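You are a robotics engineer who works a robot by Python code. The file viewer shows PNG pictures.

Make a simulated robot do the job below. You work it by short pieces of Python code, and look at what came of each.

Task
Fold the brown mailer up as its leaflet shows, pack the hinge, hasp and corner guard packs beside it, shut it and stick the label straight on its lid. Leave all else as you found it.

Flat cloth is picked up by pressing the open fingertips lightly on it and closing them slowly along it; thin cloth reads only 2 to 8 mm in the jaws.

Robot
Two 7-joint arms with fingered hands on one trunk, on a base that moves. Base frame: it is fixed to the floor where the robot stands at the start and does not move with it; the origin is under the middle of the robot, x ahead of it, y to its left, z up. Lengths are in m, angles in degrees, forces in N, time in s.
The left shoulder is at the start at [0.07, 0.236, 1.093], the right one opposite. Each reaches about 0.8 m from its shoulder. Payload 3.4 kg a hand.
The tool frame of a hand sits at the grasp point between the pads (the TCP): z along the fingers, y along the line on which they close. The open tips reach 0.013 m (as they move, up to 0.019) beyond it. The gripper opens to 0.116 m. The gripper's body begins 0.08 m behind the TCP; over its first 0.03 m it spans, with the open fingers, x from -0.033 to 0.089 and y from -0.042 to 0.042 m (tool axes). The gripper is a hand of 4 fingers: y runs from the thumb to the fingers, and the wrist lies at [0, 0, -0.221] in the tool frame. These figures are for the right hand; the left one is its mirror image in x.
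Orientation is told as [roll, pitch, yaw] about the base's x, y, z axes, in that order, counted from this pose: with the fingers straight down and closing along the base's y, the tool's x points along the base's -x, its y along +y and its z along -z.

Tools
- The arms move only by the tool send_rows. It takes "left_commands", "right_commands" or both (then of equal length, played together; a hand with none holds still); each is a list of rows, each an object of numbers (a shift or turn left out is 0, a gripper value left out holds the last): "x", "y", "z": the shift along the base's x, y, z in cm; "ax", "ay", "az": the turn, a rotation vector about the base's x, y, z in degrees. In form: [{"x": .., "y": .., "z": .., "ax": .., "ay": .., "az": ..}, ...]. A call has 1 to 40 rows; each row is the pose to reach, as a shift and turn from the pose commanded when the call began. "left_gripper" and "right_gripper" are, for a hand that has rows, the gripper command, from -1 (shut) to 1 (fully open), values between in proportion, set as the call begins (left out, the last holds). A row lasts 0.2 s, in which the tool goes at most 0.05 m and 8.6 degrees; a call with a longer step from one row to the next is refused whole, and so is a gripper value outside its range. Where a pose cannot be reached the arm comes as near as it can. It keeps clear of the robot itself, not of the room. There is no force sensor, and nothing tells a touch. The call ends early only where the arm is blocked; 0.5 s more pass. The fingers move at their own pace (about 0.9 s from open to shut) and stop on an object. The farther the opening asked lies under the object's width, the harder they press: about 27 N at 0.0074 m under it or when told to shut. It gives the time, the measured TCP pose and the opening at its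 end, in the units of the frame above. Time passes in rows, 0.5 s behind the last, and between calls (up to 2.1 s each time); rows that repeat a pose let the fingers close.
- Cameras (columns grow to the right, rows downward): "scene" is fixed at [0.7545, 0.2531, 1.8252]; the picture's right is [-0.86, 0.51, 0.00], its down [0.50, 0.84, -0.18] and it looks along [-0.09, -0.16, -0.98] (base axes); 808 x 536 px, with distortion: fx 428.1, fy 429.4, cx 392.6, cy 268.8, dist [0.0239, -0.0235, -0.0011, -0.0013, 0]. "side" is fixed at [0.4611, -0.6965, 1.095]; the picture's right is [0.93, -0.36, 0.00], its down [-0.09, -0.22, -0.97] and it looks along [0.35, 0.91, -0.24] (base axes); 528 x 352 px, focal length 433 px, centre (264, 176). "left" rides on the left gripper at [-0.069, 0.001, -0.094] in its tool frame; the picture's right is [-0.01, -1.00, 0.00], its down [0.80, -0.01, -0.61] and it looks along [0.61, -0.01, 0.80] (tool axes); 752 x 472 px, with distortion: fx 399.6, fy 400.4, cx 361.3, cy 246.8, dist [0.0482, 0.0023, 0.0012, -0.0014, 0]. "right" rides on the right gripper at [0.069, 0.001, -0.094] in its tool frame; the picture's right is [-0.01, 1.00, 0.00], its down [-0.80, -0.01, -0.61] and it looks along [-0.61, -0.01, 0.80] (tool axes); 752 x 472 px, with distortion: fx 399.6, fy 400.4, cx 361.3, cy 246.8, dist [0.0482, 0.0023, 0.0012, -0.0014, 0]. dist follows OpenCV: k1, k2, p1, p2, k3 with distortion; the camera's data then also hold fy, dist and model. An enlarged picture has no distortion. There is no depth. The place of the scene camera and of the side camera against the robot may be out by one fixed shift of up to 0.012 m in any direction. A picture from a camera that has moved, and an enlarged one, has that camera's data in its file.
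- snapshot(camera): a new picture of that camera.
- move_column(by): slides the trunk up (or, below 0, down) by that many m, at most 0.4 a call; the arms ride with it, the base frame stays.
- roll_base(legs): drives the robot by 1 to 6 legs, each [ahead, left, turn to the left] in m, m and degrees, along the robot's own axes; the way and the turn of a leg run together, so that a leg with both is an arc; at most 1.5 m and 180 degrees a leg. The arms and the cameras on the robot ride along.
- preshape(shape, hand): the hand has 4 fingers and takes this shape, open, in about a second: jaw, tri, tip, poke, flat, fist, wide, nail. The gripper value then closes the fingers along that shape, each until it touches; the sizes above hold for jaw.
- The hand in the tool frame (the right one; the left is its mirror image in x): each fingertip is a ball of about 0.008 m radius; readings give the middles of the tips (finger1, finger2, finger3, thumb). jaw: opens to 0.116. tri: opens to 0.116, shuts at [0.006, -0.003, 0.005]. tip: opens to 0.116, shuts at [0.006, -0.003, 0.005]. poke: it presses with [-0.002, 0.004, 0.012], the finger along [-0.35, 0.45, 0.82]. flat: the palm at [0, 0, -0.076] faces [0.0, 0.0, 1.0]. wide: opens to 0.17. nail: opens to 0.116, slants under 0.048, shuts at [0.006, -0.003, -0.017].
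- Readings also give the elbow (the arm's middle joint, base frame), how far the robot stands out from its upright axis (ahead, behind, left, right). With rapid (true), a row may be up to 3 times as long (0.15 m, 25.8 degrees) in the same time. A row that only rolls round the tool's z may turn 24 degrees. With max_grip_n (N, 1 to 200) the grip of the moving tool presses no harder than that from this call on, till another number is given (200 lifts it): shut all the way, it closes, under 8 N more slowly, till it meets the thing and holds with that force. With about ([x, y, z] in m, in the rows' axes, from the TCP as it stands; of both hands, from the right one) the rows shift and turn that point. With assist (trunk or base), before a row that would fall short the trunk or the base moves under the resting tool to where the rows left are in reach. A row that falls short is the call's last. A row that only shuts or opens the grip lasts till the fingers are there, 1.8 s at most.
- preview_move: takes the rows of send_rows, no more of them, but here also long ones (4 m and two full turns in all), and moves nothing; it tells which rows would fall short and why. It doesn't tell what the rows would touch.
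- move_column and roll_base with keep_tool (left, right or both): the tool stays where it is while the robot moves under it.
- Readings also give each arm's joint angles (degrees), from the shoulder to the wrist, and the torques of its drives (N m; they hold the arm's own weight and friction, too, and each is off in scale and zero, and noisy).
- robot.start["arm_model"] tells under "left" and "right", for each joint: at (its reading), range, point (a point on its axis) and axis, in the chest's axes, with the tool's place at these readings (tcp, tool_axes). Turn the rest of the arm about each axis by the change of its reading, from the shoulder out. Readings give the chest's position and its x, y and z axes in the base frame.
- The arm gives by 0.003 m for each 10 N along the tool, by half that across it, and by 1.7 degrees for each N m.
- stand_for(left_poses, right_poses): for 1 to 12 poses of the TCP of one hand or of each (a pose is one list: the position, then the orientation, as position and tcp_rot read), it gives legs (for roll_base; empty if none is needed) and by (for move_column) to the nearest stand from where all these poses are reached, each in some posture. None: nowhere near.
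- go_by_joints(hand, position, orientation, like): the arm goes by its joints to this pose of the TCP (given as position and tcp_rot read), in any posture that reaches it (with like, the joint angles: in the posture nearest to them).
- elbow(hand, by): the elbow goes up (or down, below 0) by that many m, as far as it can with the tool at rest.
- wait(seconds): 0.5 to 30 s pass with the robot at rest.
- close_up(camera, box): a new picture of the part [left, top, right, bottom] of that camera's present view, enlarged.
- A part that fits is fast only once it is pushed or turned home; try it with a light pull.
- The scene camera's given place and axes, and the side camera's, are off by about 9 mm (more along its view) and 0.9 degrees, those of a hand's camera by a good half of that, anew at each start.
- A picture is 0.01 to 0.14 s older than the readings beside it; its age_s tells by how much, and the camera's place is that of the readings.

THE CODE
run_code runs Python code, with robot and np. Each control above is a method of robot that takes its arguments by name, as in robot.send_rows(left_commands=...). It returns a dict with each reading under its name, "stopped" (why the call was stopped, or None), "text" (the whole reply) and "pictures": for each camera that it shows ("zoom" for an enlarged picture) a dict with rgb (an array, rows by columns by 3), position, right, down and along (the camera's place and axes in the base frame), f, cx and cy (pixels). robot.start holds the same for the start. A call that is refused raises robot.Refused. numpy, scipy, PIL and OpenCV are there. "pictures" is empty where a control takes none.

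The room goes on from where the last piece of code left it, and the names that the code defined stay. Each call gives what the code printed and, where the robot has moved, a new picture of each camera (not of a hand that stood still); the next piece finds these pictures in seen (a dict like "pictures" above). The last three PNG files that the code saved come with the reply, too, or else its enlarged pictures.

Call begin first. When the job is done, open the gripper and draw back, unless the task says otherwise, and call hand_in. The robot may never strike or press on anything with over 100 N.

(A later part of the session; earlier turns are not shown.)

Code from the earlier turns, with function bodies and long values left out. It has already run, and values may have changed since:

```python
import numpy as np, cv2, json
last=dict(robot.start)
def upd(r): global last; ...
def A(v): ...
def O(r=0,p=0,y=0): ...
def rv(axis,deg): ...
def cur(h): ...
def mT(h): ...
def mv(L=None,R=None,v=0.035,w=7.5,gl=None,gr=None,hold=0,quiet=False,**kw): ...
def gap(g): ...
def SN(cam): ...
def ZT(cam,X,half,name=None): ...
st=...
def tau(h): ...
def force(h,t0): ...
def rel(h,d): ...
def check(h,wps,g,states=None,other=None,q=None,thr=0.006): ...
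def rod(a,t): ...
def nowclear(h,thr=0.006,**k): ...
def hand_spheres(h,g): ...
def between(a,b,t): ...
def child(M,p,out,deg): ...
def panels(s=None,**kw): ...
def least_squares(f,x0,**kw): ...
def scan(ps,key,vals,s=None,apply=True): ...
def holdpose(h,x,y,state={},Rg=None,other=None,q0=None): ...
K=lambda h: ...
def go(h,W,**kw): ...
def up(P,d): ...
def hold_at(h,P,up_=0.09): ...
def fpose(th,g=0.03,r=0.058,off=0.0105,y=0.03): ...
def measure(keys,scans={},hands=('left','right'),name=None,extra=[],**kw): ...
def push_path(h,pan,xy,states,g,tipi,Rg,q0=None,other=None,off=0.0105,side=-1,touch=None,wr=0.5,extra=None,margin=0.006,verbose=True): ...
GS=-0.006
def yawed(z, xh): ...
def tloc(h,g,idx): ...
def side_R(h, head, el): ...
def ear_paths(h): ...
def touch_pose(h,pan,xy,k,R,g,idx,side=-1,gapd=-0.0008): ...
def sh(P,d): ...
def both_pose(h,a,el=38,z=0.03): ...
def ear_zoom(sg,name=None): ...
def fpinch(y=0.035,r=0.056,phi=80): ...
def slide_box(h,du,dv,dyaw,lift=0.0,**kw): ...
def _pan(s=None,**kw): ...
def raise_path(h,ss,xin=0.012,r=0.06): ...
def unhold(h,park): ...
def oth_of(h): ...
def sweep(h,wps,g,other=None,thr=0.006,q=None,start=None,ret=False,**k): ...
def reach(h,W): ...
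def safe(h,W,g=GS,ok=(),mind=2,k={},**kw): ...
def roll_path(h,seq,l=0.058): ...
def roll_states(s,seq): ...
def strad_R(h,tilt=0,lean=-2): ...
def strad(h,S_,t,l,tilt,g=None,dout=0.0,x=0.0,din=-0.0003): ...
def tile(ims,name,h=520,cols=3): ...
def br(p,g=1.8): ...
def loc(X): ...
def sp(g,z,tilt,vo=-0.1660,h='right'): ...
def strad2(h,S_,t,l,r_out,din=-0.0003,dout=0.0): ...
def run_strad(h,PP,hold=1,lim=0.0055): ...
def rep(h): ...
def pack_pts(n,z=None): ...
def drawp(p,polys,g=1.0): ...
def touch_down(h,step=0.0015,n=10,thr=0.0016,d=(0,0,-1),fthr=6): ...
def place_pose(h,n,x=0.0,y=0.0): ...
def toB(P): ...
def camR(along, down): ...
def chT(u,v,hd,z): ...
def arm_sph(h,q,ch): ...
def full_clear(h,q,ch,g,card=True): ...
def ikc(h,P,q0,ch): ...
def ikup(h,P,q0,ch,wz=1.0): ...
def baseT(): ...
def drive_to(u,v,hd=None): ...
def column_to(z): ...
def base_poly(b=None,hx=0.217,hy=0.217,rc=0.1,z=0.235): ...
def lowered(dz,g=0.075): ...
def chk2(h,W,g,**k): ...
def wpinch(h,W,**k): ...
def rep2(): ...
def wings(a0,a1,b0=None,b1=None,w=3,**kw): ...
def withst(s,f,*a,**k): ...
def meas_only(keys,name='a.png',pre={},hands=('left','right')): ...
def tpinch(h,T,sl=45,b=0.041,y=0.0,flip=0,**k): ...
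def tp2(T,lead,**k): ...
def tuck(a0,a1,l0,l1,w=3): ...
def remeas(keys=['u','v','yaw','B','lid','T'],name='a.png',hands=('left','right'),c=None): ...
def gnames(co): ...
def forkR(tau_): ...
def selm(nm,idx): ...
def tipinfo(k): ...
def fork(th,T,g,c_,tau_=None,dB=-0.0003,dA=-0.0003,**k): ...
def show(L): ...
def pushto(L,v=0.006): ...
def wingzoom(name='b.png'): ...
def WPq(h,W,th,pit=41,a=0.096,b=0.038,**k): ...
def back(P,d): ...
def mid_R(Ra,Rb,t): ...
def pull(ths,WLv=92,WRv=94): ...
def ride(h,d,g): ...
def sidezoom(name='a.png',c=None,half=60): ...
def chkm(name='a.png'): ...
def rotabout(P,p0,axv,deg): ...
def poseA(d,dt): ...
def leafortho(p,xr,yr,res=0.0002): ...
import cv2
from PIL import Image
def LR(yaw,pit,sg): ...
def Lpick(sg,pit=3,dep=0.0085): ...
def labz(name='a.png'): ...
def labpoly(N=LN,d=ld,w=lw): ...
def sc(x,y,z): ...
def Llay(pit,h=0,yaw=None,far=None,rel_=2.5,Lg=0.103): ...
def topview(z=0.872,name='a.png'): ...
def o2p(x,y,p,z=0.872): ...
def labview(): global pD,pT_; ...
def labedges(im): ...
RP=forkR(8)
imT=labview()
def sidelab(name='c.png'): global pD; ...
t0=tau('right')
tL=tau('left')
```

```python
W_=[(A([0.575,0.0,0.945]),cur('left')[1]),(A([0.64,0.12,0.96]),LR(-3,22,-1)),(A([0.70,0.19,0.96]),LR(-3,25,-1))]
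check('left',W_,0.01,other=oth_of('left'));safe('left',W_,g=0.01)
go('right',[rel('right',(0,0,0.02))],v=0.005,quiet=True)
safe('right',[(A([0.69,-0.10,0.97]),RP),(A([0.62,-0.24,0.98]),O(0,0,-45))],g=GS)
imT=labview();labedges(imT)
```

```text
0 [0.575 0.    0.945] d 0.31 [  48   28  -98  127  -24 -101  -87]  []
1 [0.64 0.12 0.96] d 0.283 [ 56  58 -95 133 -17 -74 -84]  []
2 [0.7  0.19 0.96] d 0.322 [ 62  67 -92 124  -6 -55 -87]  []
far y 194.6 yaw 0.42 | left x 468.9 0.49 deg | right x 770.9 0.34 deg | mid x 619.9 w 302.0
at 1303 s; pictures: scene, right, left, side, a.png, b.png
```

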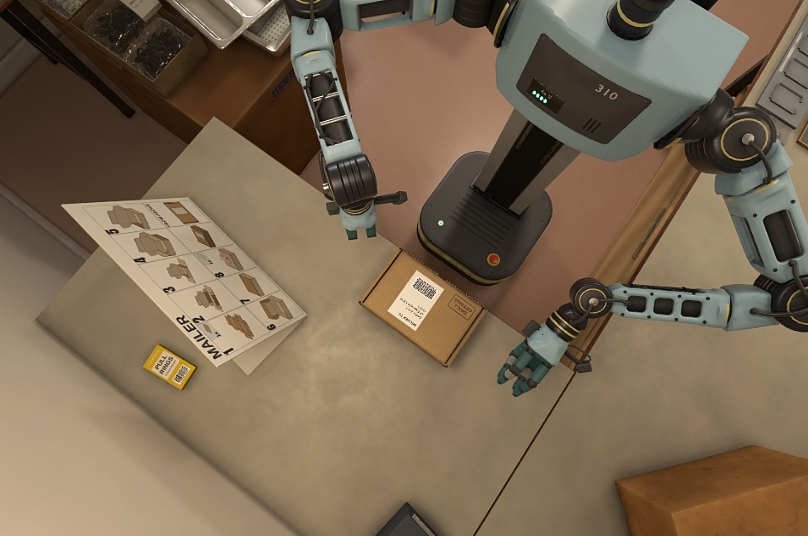

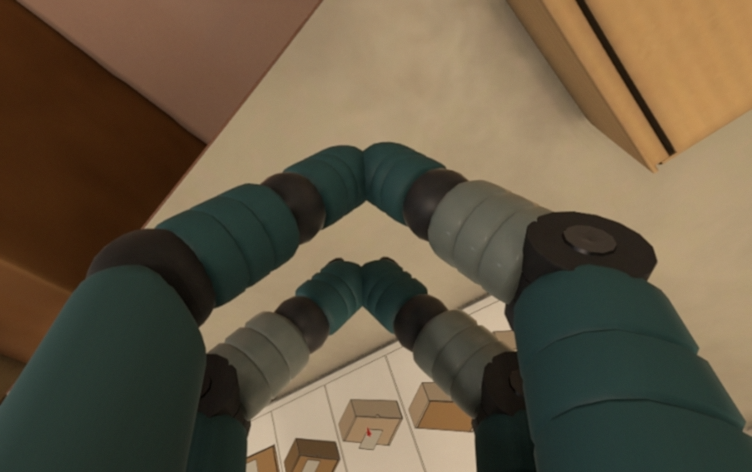

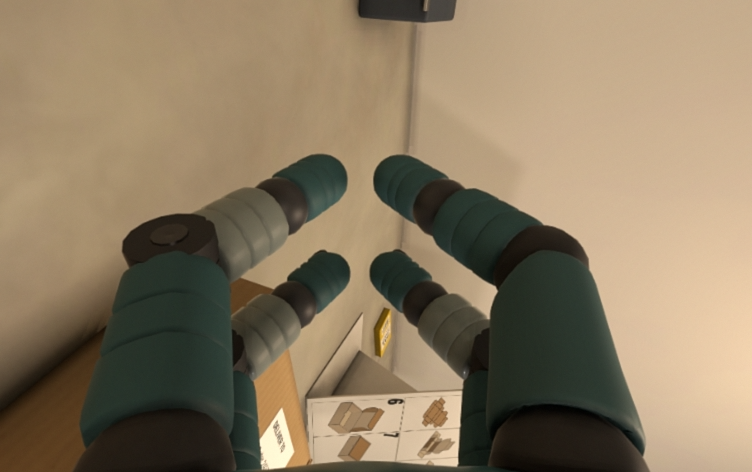

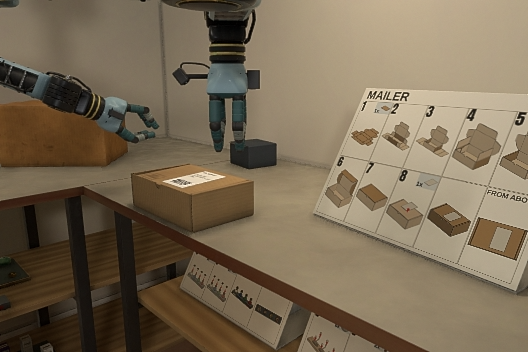

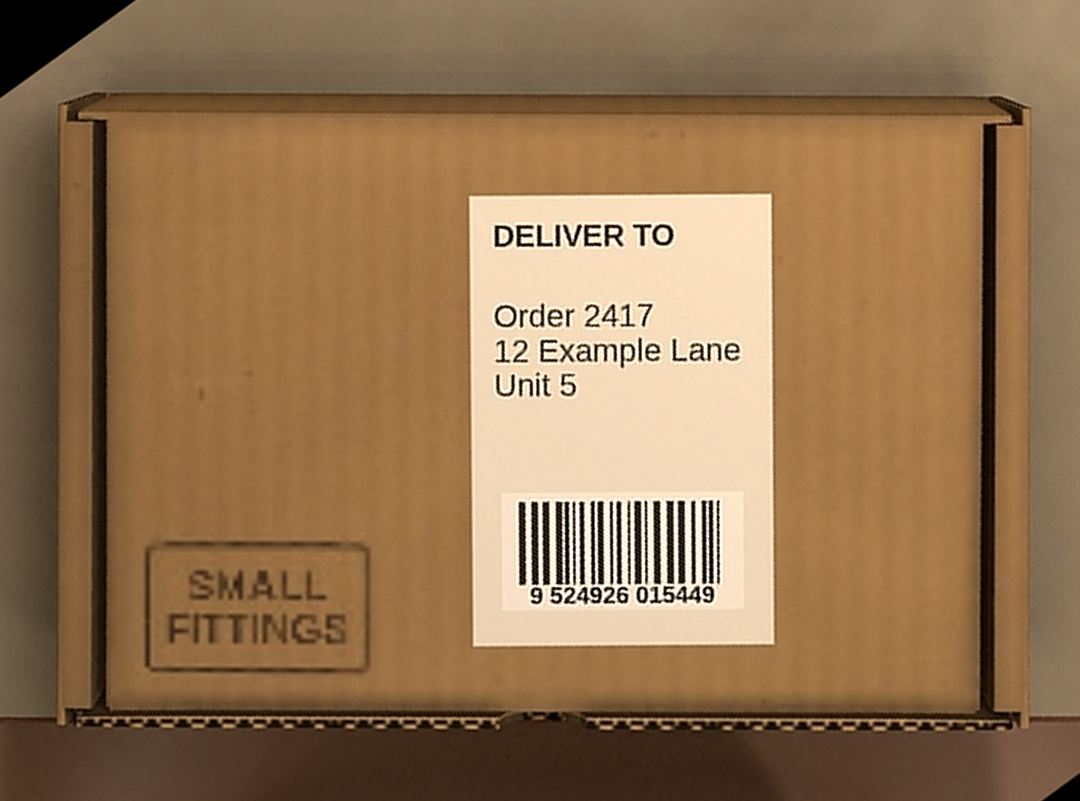

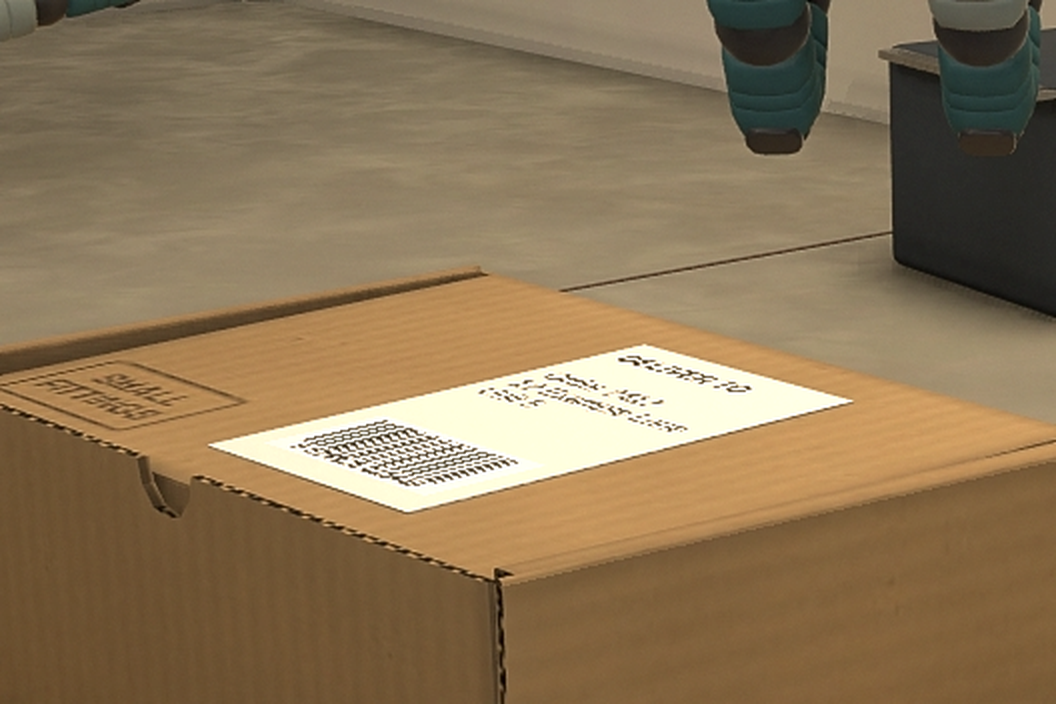

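```python
LC=A([0.775-420.3*0.00025,0.10-621.7*0.00025,0.8715]);print(LC)
RV=forkR(1.0)
def press(xy,g,F=12,holdn=10):
    global t0
    P=(A([xy[0],xy[1],0.8715+0.031]),RV)
    go('right',[P],v=0.012,gr=(gap(g) if g>0.002 else -1),hold=2,quiet=True)
    go('right',[rel('right',(0,0,-0.007))],v=0.004,quiet=True);t0=tau('right')
    for i in range(14):
        go('right',[rel('right',(0,0,-0.0013))],quiet=True);Fm=force('right',t0)
        if Fm[2]>F: break
    go('right',[cur('right')],hold=holdn,quiet=True)
    print(np.round(xy,3),g,'z %.4f'%mT('right')[0][2],'F',force('right',t0).round(1),i)
def unpress(): go('right',[rel('right',(0,0,0.006))],v=0.003,quiet=True);go('right',[rel('right',(0,0,0.012))],v=0.008,quiet=True)
safe('right',[(A([0.66,-0.10,0.96]),RV),(A([LC[0],LC[1],0.92]),RV)],g=0.08,gr=gap(0.08),max_grip_n=25)
press(LC[:2],0.08);sidelab('b.png');unpress()
press(LC[:2],0.035);sidelab('c.png');unpress()
```

```text
[ 0.6699 -0.0554  0.8715]
[ 0.67  -0.055] 0.08 z 0.8868 F [ 0.6 -0.8 13.8] 9
[ 0.67  -0.055] 0.035 z 0.8897 F [-0.4 -1.6 15.5] 8
at 1328 s; pictures: scene, right, side, b.png, c.png
```

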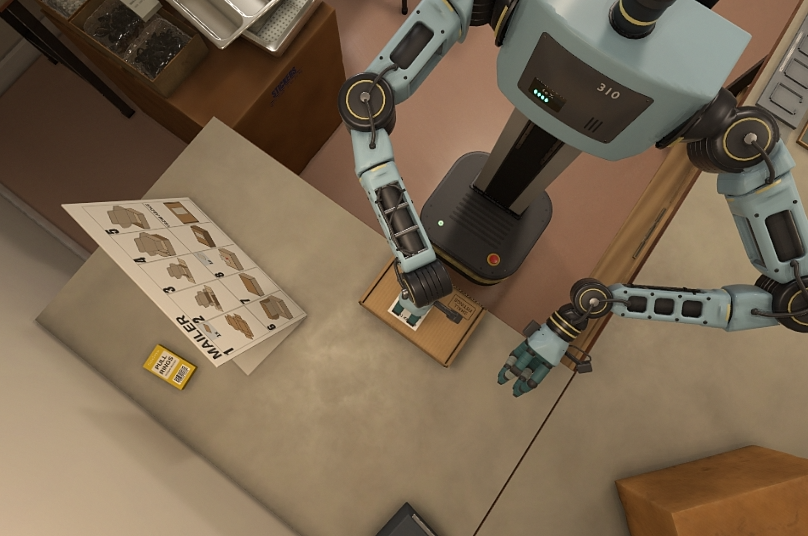

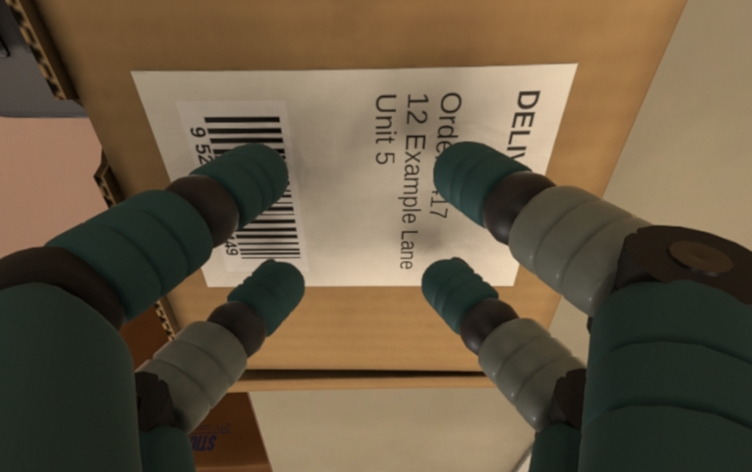

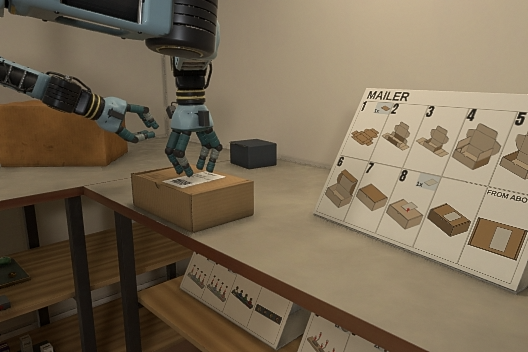

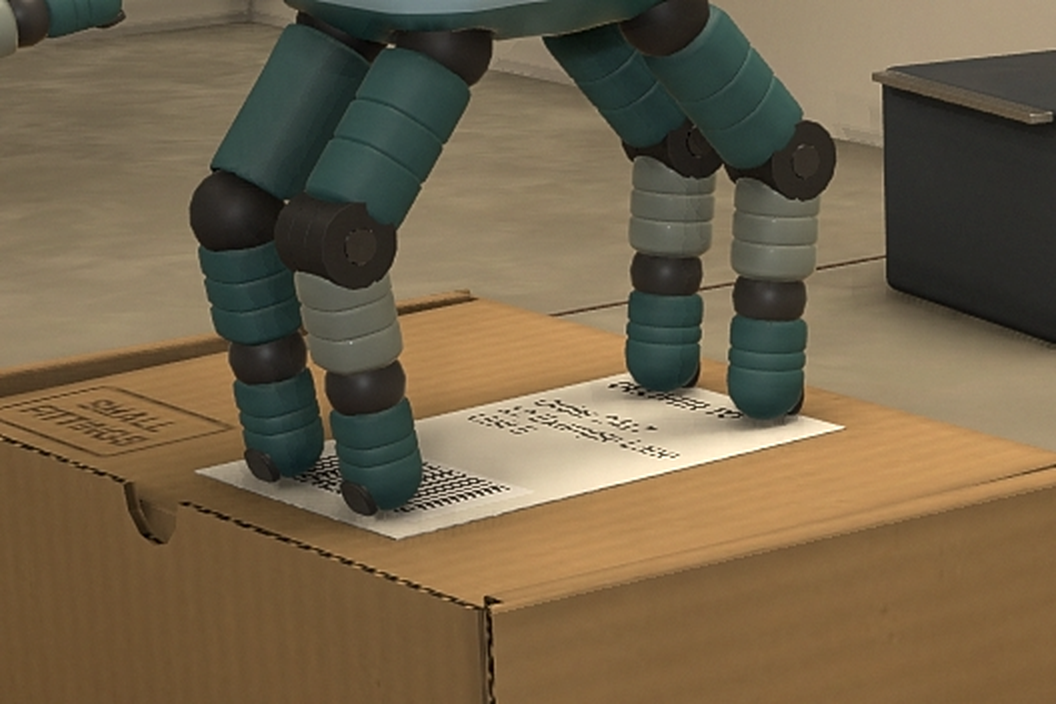

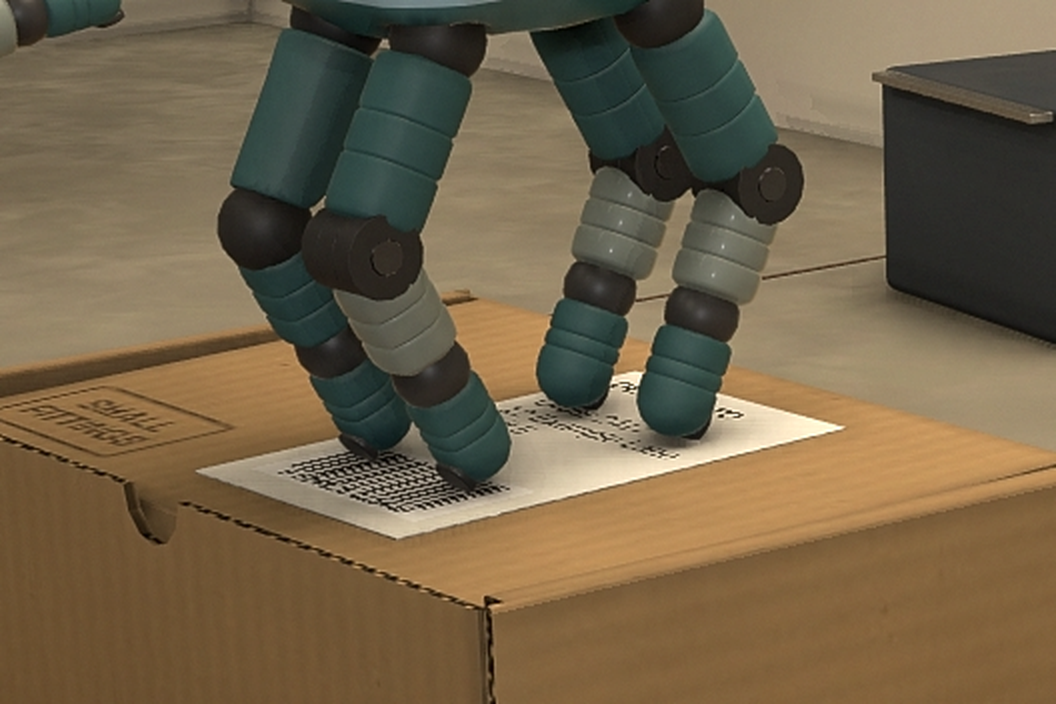

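```python
press(LC[:2],0);unpress()
press(LC[:2]+A([-0.002,0]),0.075,F=3.5,holdn=1)
for i in range(3):
    go('right',[rel('right',(0.002,0,0))],v=0.001,quiet=True);print(force('right',t0).round(1))
unpress()
safe('right',[(A([0.67,-0.10,0.96]),RV),(A([0.62,-0.24,0.98]),O(0,0,-45))],g=0.075)
imT=labview();labedges(imT)
```

```text
[ 0.67  -0.055] 0 z 0.8894 F [ 2.  -0.2 17.4] 8
[ 0.668 -0.055] 0.075 z 0.8887 F [ 0.8 -0.5  9.5] 6
[-0.1 -0.9  8. ]
[-1.6  0.3  6.5]
[-0.7 -0.1  8.8]
far y 194.2 yaw 0.42 | left x 468.6 0.50 deg | right x 770.6 0.36 deg | mid x 619.6 w 302.0
at 1353 s; pictures: scene, right, side, a.png, b.png
```

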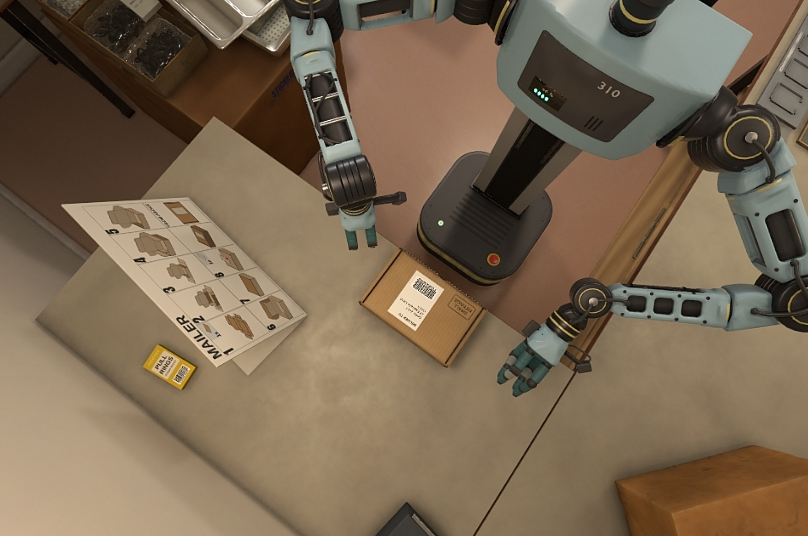

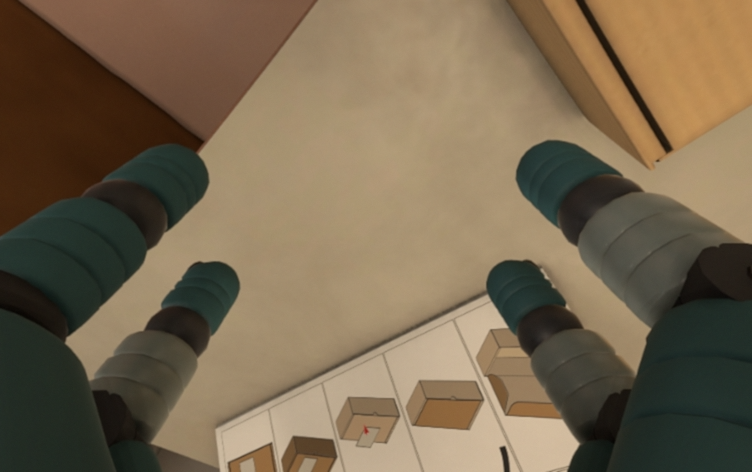

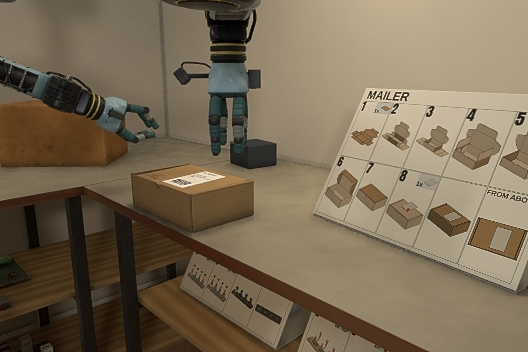

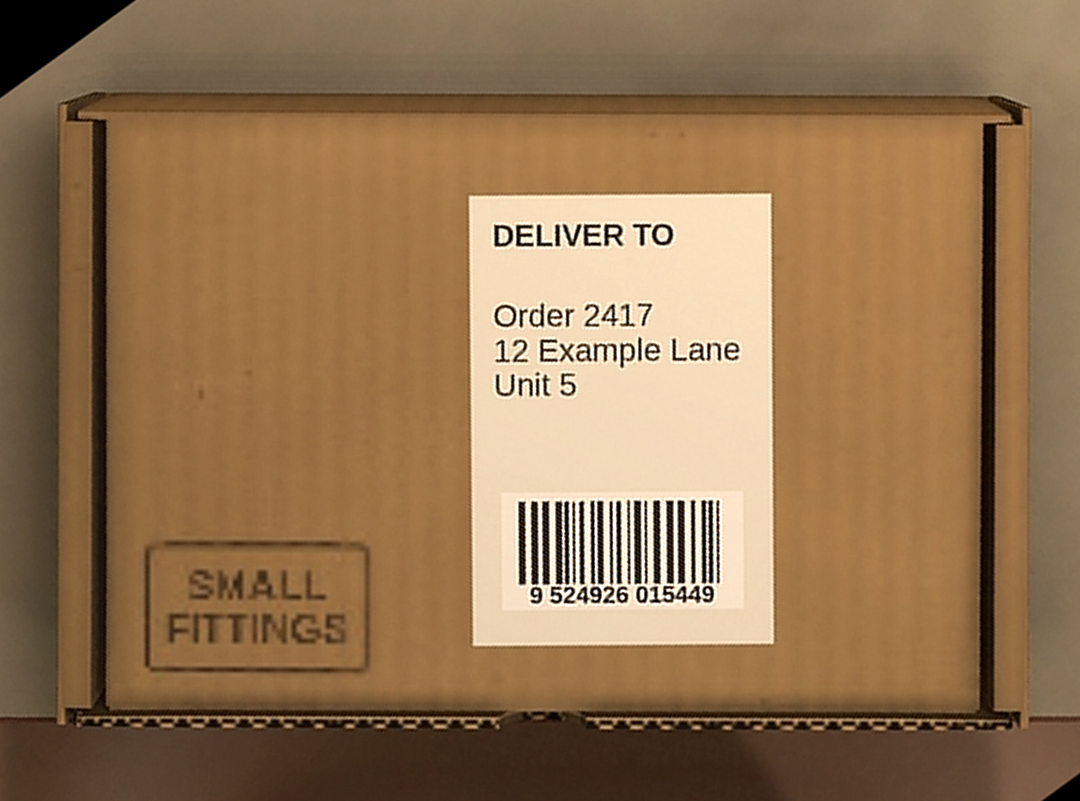

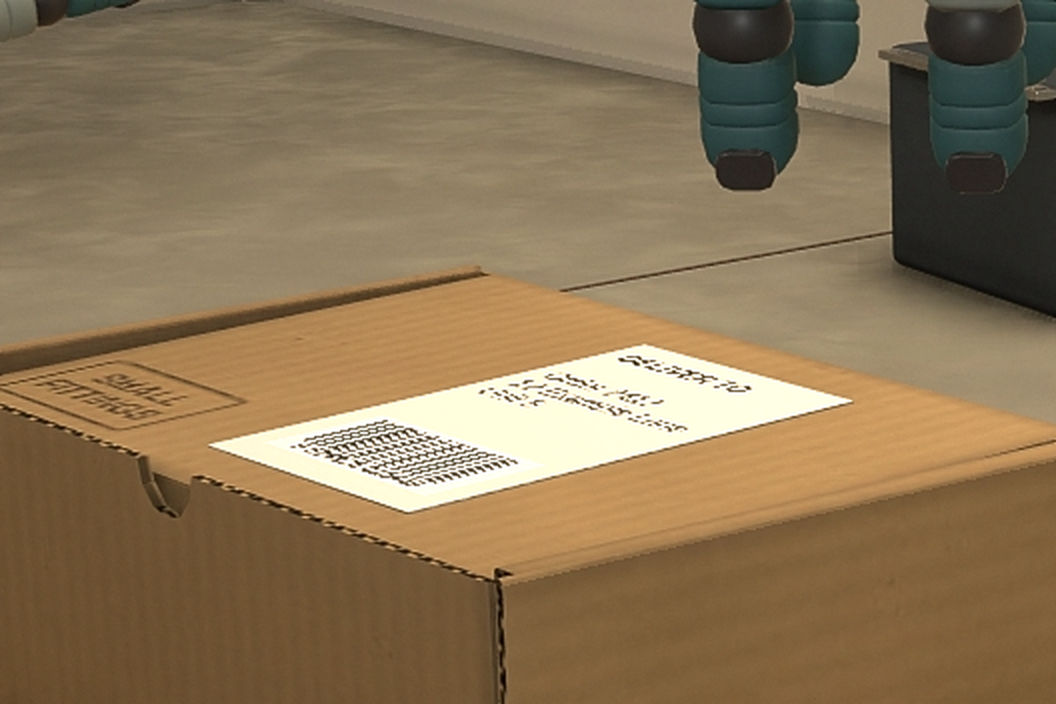

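```python
RS=rv([1,0,0],45)@forkR(1.0);print(RS[:,2].round(2))
C_,r_,nm_=hand_spheres('right',0.04);Y=C_@RS.T;low=Y[:,2]-r_;o=np.argsort(low)[:4];print([(nm_[i],round(low[i],4)) for i in o])
ti=[i for i in o if nm_[i].startswith('tip')][:2];PSd=(A([LC[0]-0.002,LC[1],0.8715])-A([*Y[ti].mean(0)[:2],low[ti].mean()]),RS)
W_=[(A([0.66,-0.14,0.96]),mid_R(O(0,0,-60),RS,0.6)),sh(PSd,(0,0,0.03)),sh(PSd,(0,0,0.008))]
check('right',W_+[PSd],0.04);safe('right',W_,g=0.04,gr=gap(0.04),v=0.02)
t0=tau('right')
for i in range(14):
    go('right',[rel('right',(0,0,-0.001))],quiet=True);Fm=force('right',t0)
    if Fm[2]>3.5: break
print(i,Fm.round(1));sidelab('c.png')
for i in range(3):
    go('right',[rel('right',(0.002,0,0))],v=0.001,quiet=True);print(force('right',t0).round(1))
unpress()
safe('right',[sh(PSd,(0,-0.03,0.06)),(A([0.62,-0.24,0.98]),O(0,0,-45))],g=0.04)
imT=labview();labedges(imT)
```

```text
[ 0.02  0.71 -0.71]
[('nail2', np.float64(-0.0275)), ('nail1', np.float64(-0.0269)), ('tip2', np.float64(-0.0258)), ('tip1', np.float64(-0.0252))]
0 [ 0.66 -0.14  0.96] d 0.451 [ 77  43 -82  89 102 -71  30]  []
1 [ 0.668 -0.046  0.927] d 0.466 [ 66  36 -79  84 106 -53  35]  []
2 [ 0.668 -0.046  0.905] d 0.473 [ 64  35 -80  82 106 -51  32]  ['nail2-lid:2']
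3 [ 0.668 -0.046  0.897] d 0.476 [ 63  34 -80  81 106 -51  31]  ['tip2-lid:-4']
sweep right [(2.0, 'nail2-lid wp2')]
3 [ 0.2 -2.   7.7]
[-0.8 -1.4  7.8]
[-1.9 -0.4  6.5]
[-1.4  0.2  3.7]
far y 194.1 yaw 0.43 | left x 468.6 0.50 deg | right x 770.6 0.36 deg | mid x 619.6 w 302.0
at 1367 s; pictures: scene, right, side, c.png, a.png, b.png
```

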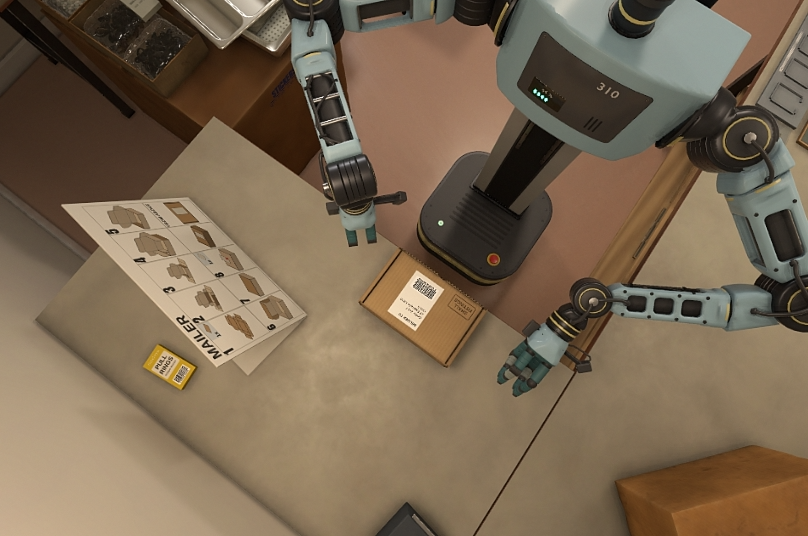

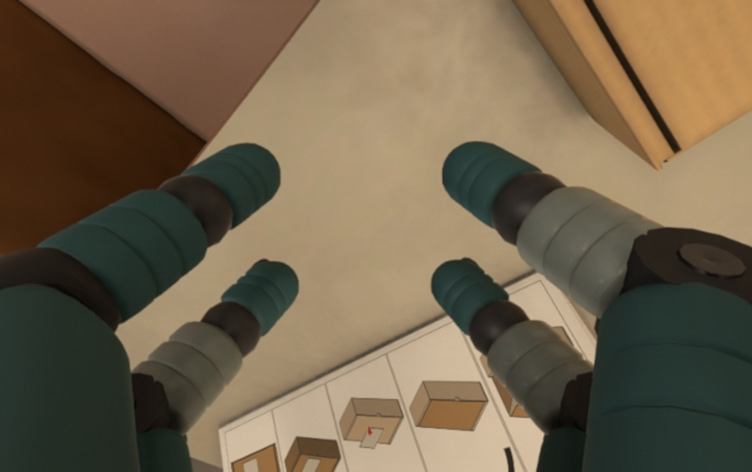

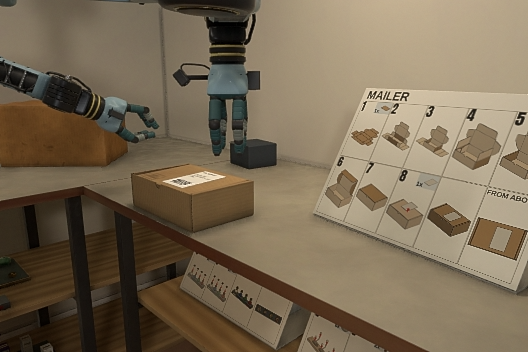

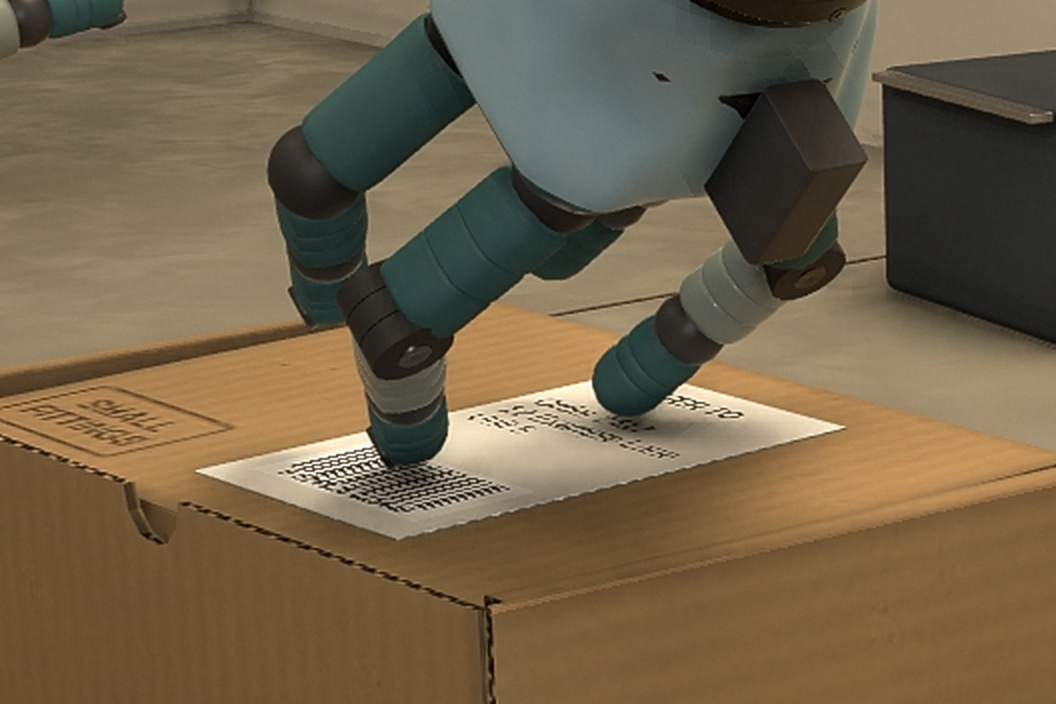

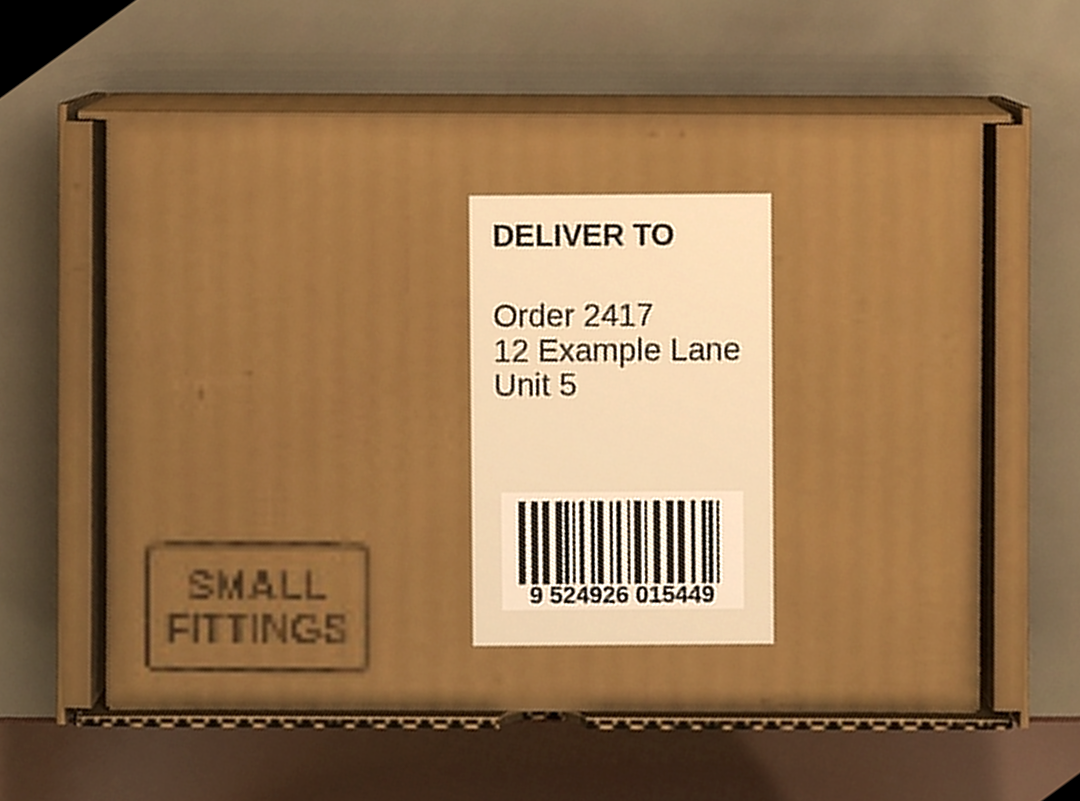

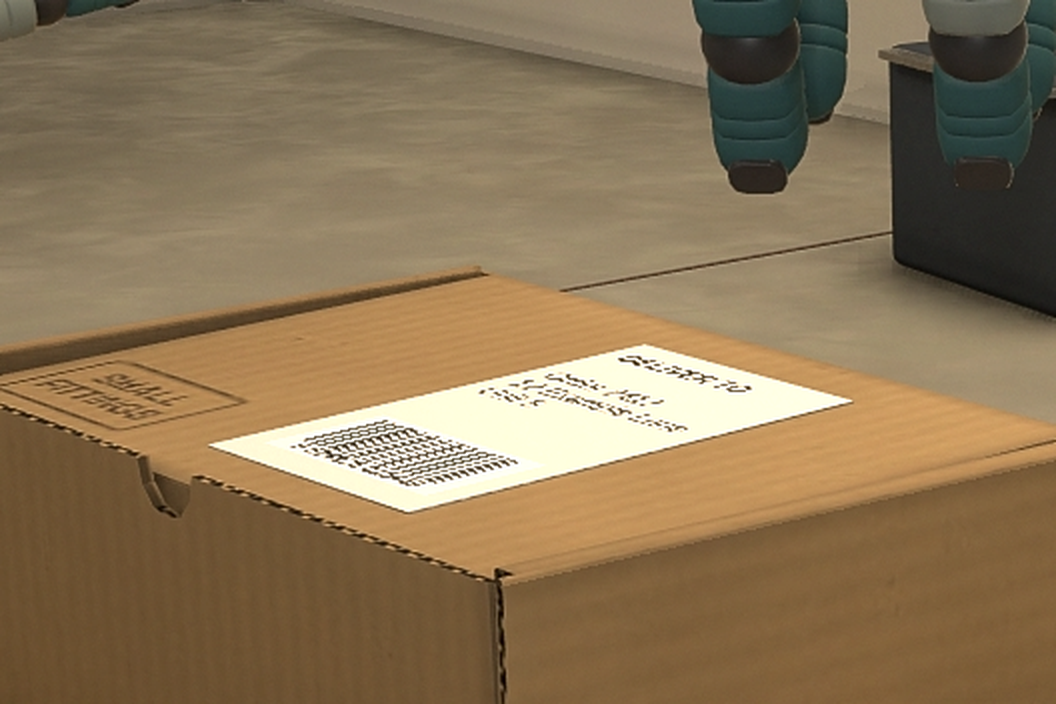

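```python
RS=rv([1,0,0],66)@forkR(1.0)
C_,r_,nm_=hand_spheres('right',0.04);Y=C_@RS.T;low=Y[:,2]-r_;o=np.argsort(low)[:4];print([(nm_[i],round(low[i],4)) for i in o])
ti=[i for i in o if nm_[i].startswith('tip')][:2];PSd=(A([LC[0]-0.002,LC[1],0.8715])-A([*Y[ti].mean(0)[:2],low[ti].mean()]),RS)
W_=[(A([0.66,-0.14,0.96]),mid_R(O(0,0,-60),RS,0.6)),sh(PSd,(0,0,0.03)),sh(PSd,(0,0,0.009))]
check('right',W_+[PSd],0.04,thr=0.012);safe('right',W_,g=0.04,v=0.02)
t0=tau('right')
for i in range(16):
    go('right',[rel('right',(0,0,-0.0008))],quiet=True);Fm=force('right',t0)
    if Fm[2]>3.2: break
print(i,Fm.round(1));sidelab('c.png')
for i in range(3):
    go('right',[rel('right',(0.002,0,0))],v=0.001,quiet=True);print(force('right',t0).round(1))
unpress()
safe('right',[sh(PSd,(0,-0.03,0.06)),(A([0.62,-0.24,0.98]),O(0,0,-45))],g=0.04)
imT=labview();labedges(imT)
```

```text
[('tip2', np.float64(-0.028)), ('tip1', np.float64(-0.0278)), ('nail2', np.float64(-0.0265)), ('nail1', np.float64(-0.0262))]
0 [ 0.66 -0.14  0.96] d 0.46 [ 70  46 -77  86 112 -67  18]  []
1 [ 0.668 -0.052  0.929] d 0.484 [ 52  37 -69  79 128 -51   8]  []
2 [ 0.668 -0.052  0.908] d 0.492 [ 51  36 -69  75 129 -51   5]  ['tip2-lid:5']
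3 [ 0.668 -0.052  0.899] d 0.496 [ 50  35 -69  74 129 -51   3]  ['tip2-lid:-4']
sweep right [(5.0, 'tip2-lid wp2')]
6 [0.6 0.1 4.8]
[ 0.1 -0.9  5.3]
[-1.1 -0.6  5.2]
[-1.5 -0.2  5.6]
far y 194.0 yaw 0.43 | left x 468.6 0.50 deg | right x 770.6 0.36 deg | mid x 619.6 w 302.0
at 1381 s; pictures: scene, side, c.png, a.png, b.png
```

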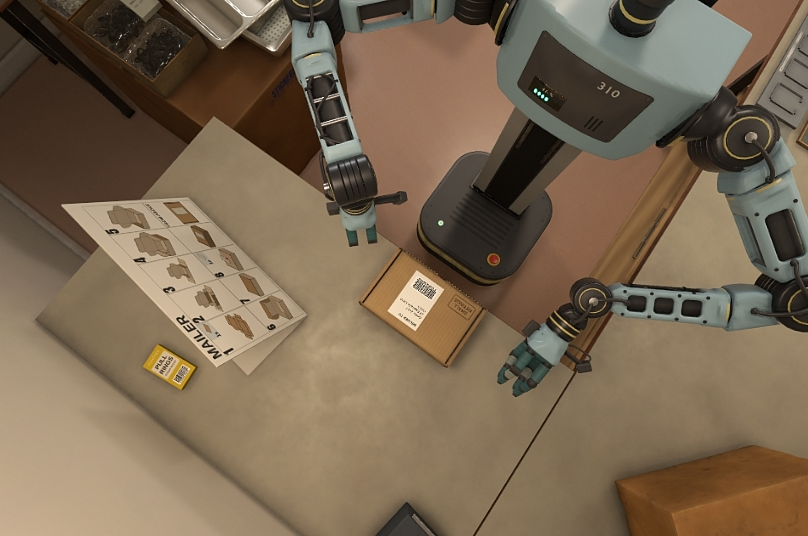

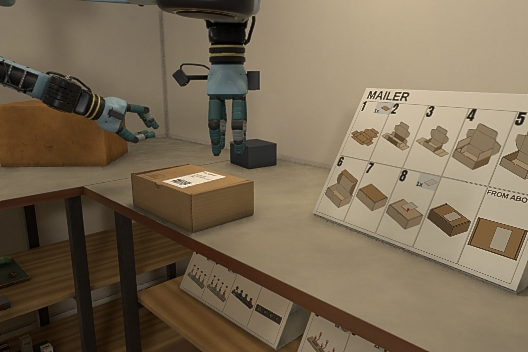

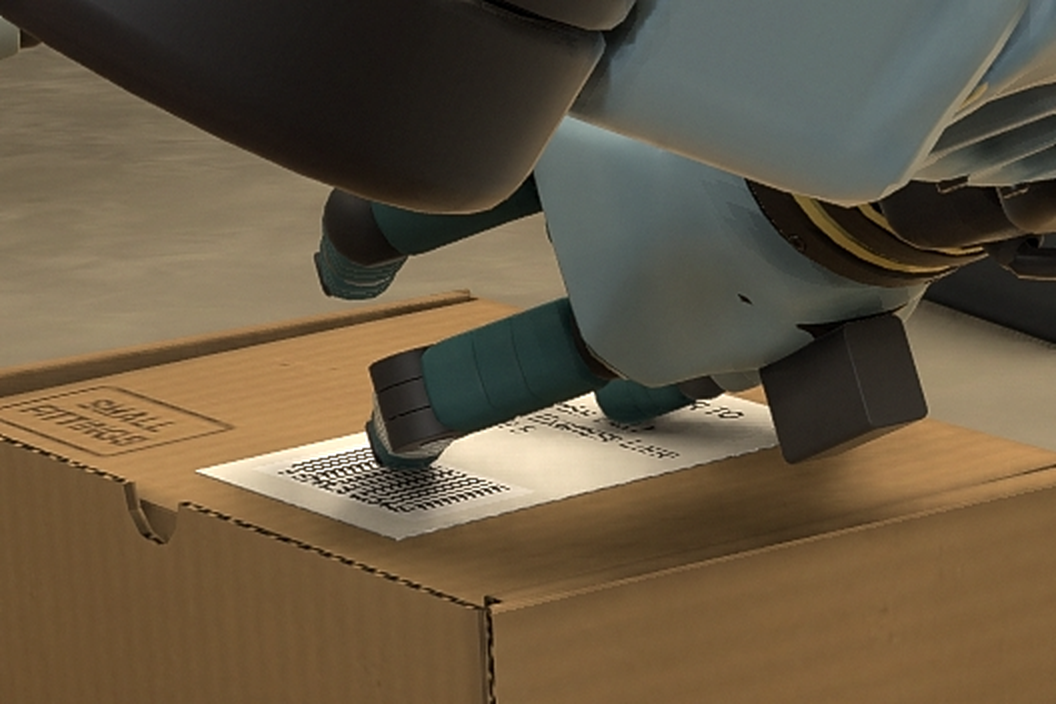

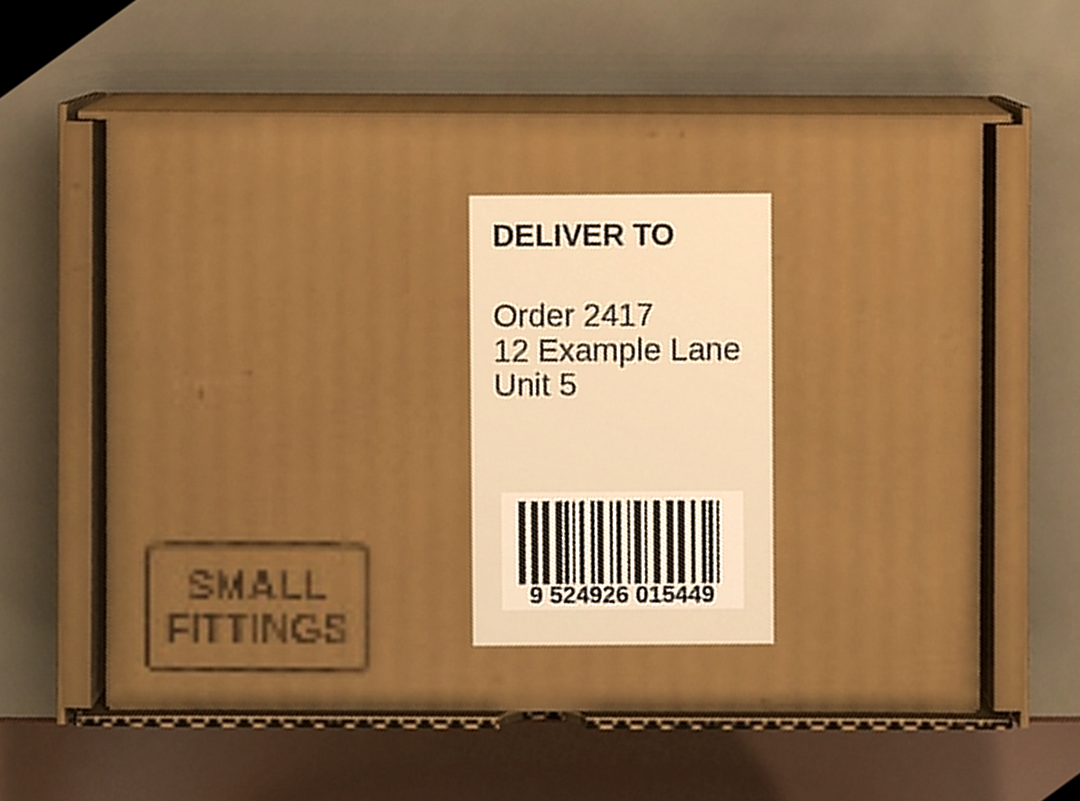

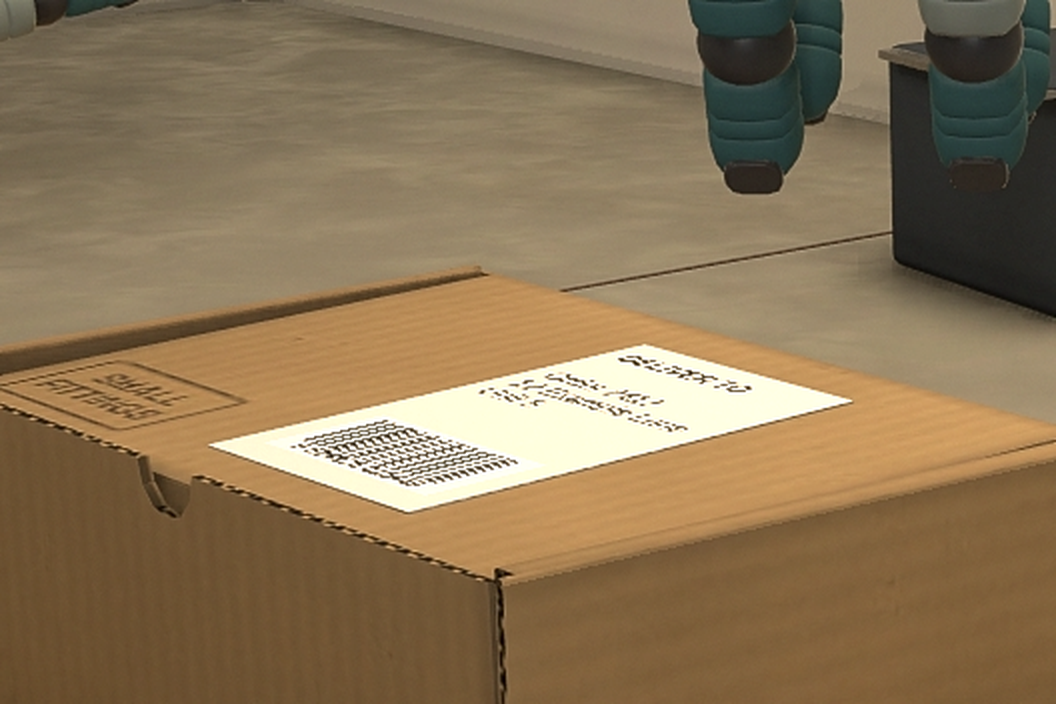

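```python
column_to(1.27)
mv(gl=1,gr=1,hold=4,quiet=True)
ride('left',(-0.12,0,0),0.116);ride('right',(-0.12,0,0),0.116)
drive_to(0.03,-0.036,0)
upd(robot.wait(seconds=20))
s0=robot.start['pictures'];p1=SN('scene');p2=SN('side')
def rgb(p): return np.asarray(p['rgb'])
top=np.hstack([cv2.resize(rgb(s0['scene']),(780,517)),cv2.resize(rgb(p1),(780,517))]);bot=np.hstack([cv2.resize(rgb(s0['side']),(780,520)),cv2.resize(rgb(p2),(780,520))])
Image.fromarray(np.vstack([top,bot]).astype(np.uint8)).save('a.png')
tile([br(ZT('side',A([st['u'],st['v'],0.84]),80),1.4),br(ZT('scene',A([st['u'],st['v'],0.86]),100),1.2)],'b.png',h=510,cols=2)
print(mT('left')[0].round(3),mT('right')[0].round(3),last['left_finger_gap'],last['right_finger_gap'])
```

```text
chest [0.1559, 0.0291, 1.2708] None
left [0.701 0.19  1.012] elbow [0.34  0.442 1.206] {}
right [ 0.619 -0.24   1.032] elbow [ 0.412 -0.468  1.254] {}
base [ 0.032 -0.033  0.2  ] None
[0.584 0.187 1.01 ] [ 0.501 -0.243  1.032] 0.1161 0.1156
at 1406 s; pictures: scene, right, left, side, a.png, b.png
```

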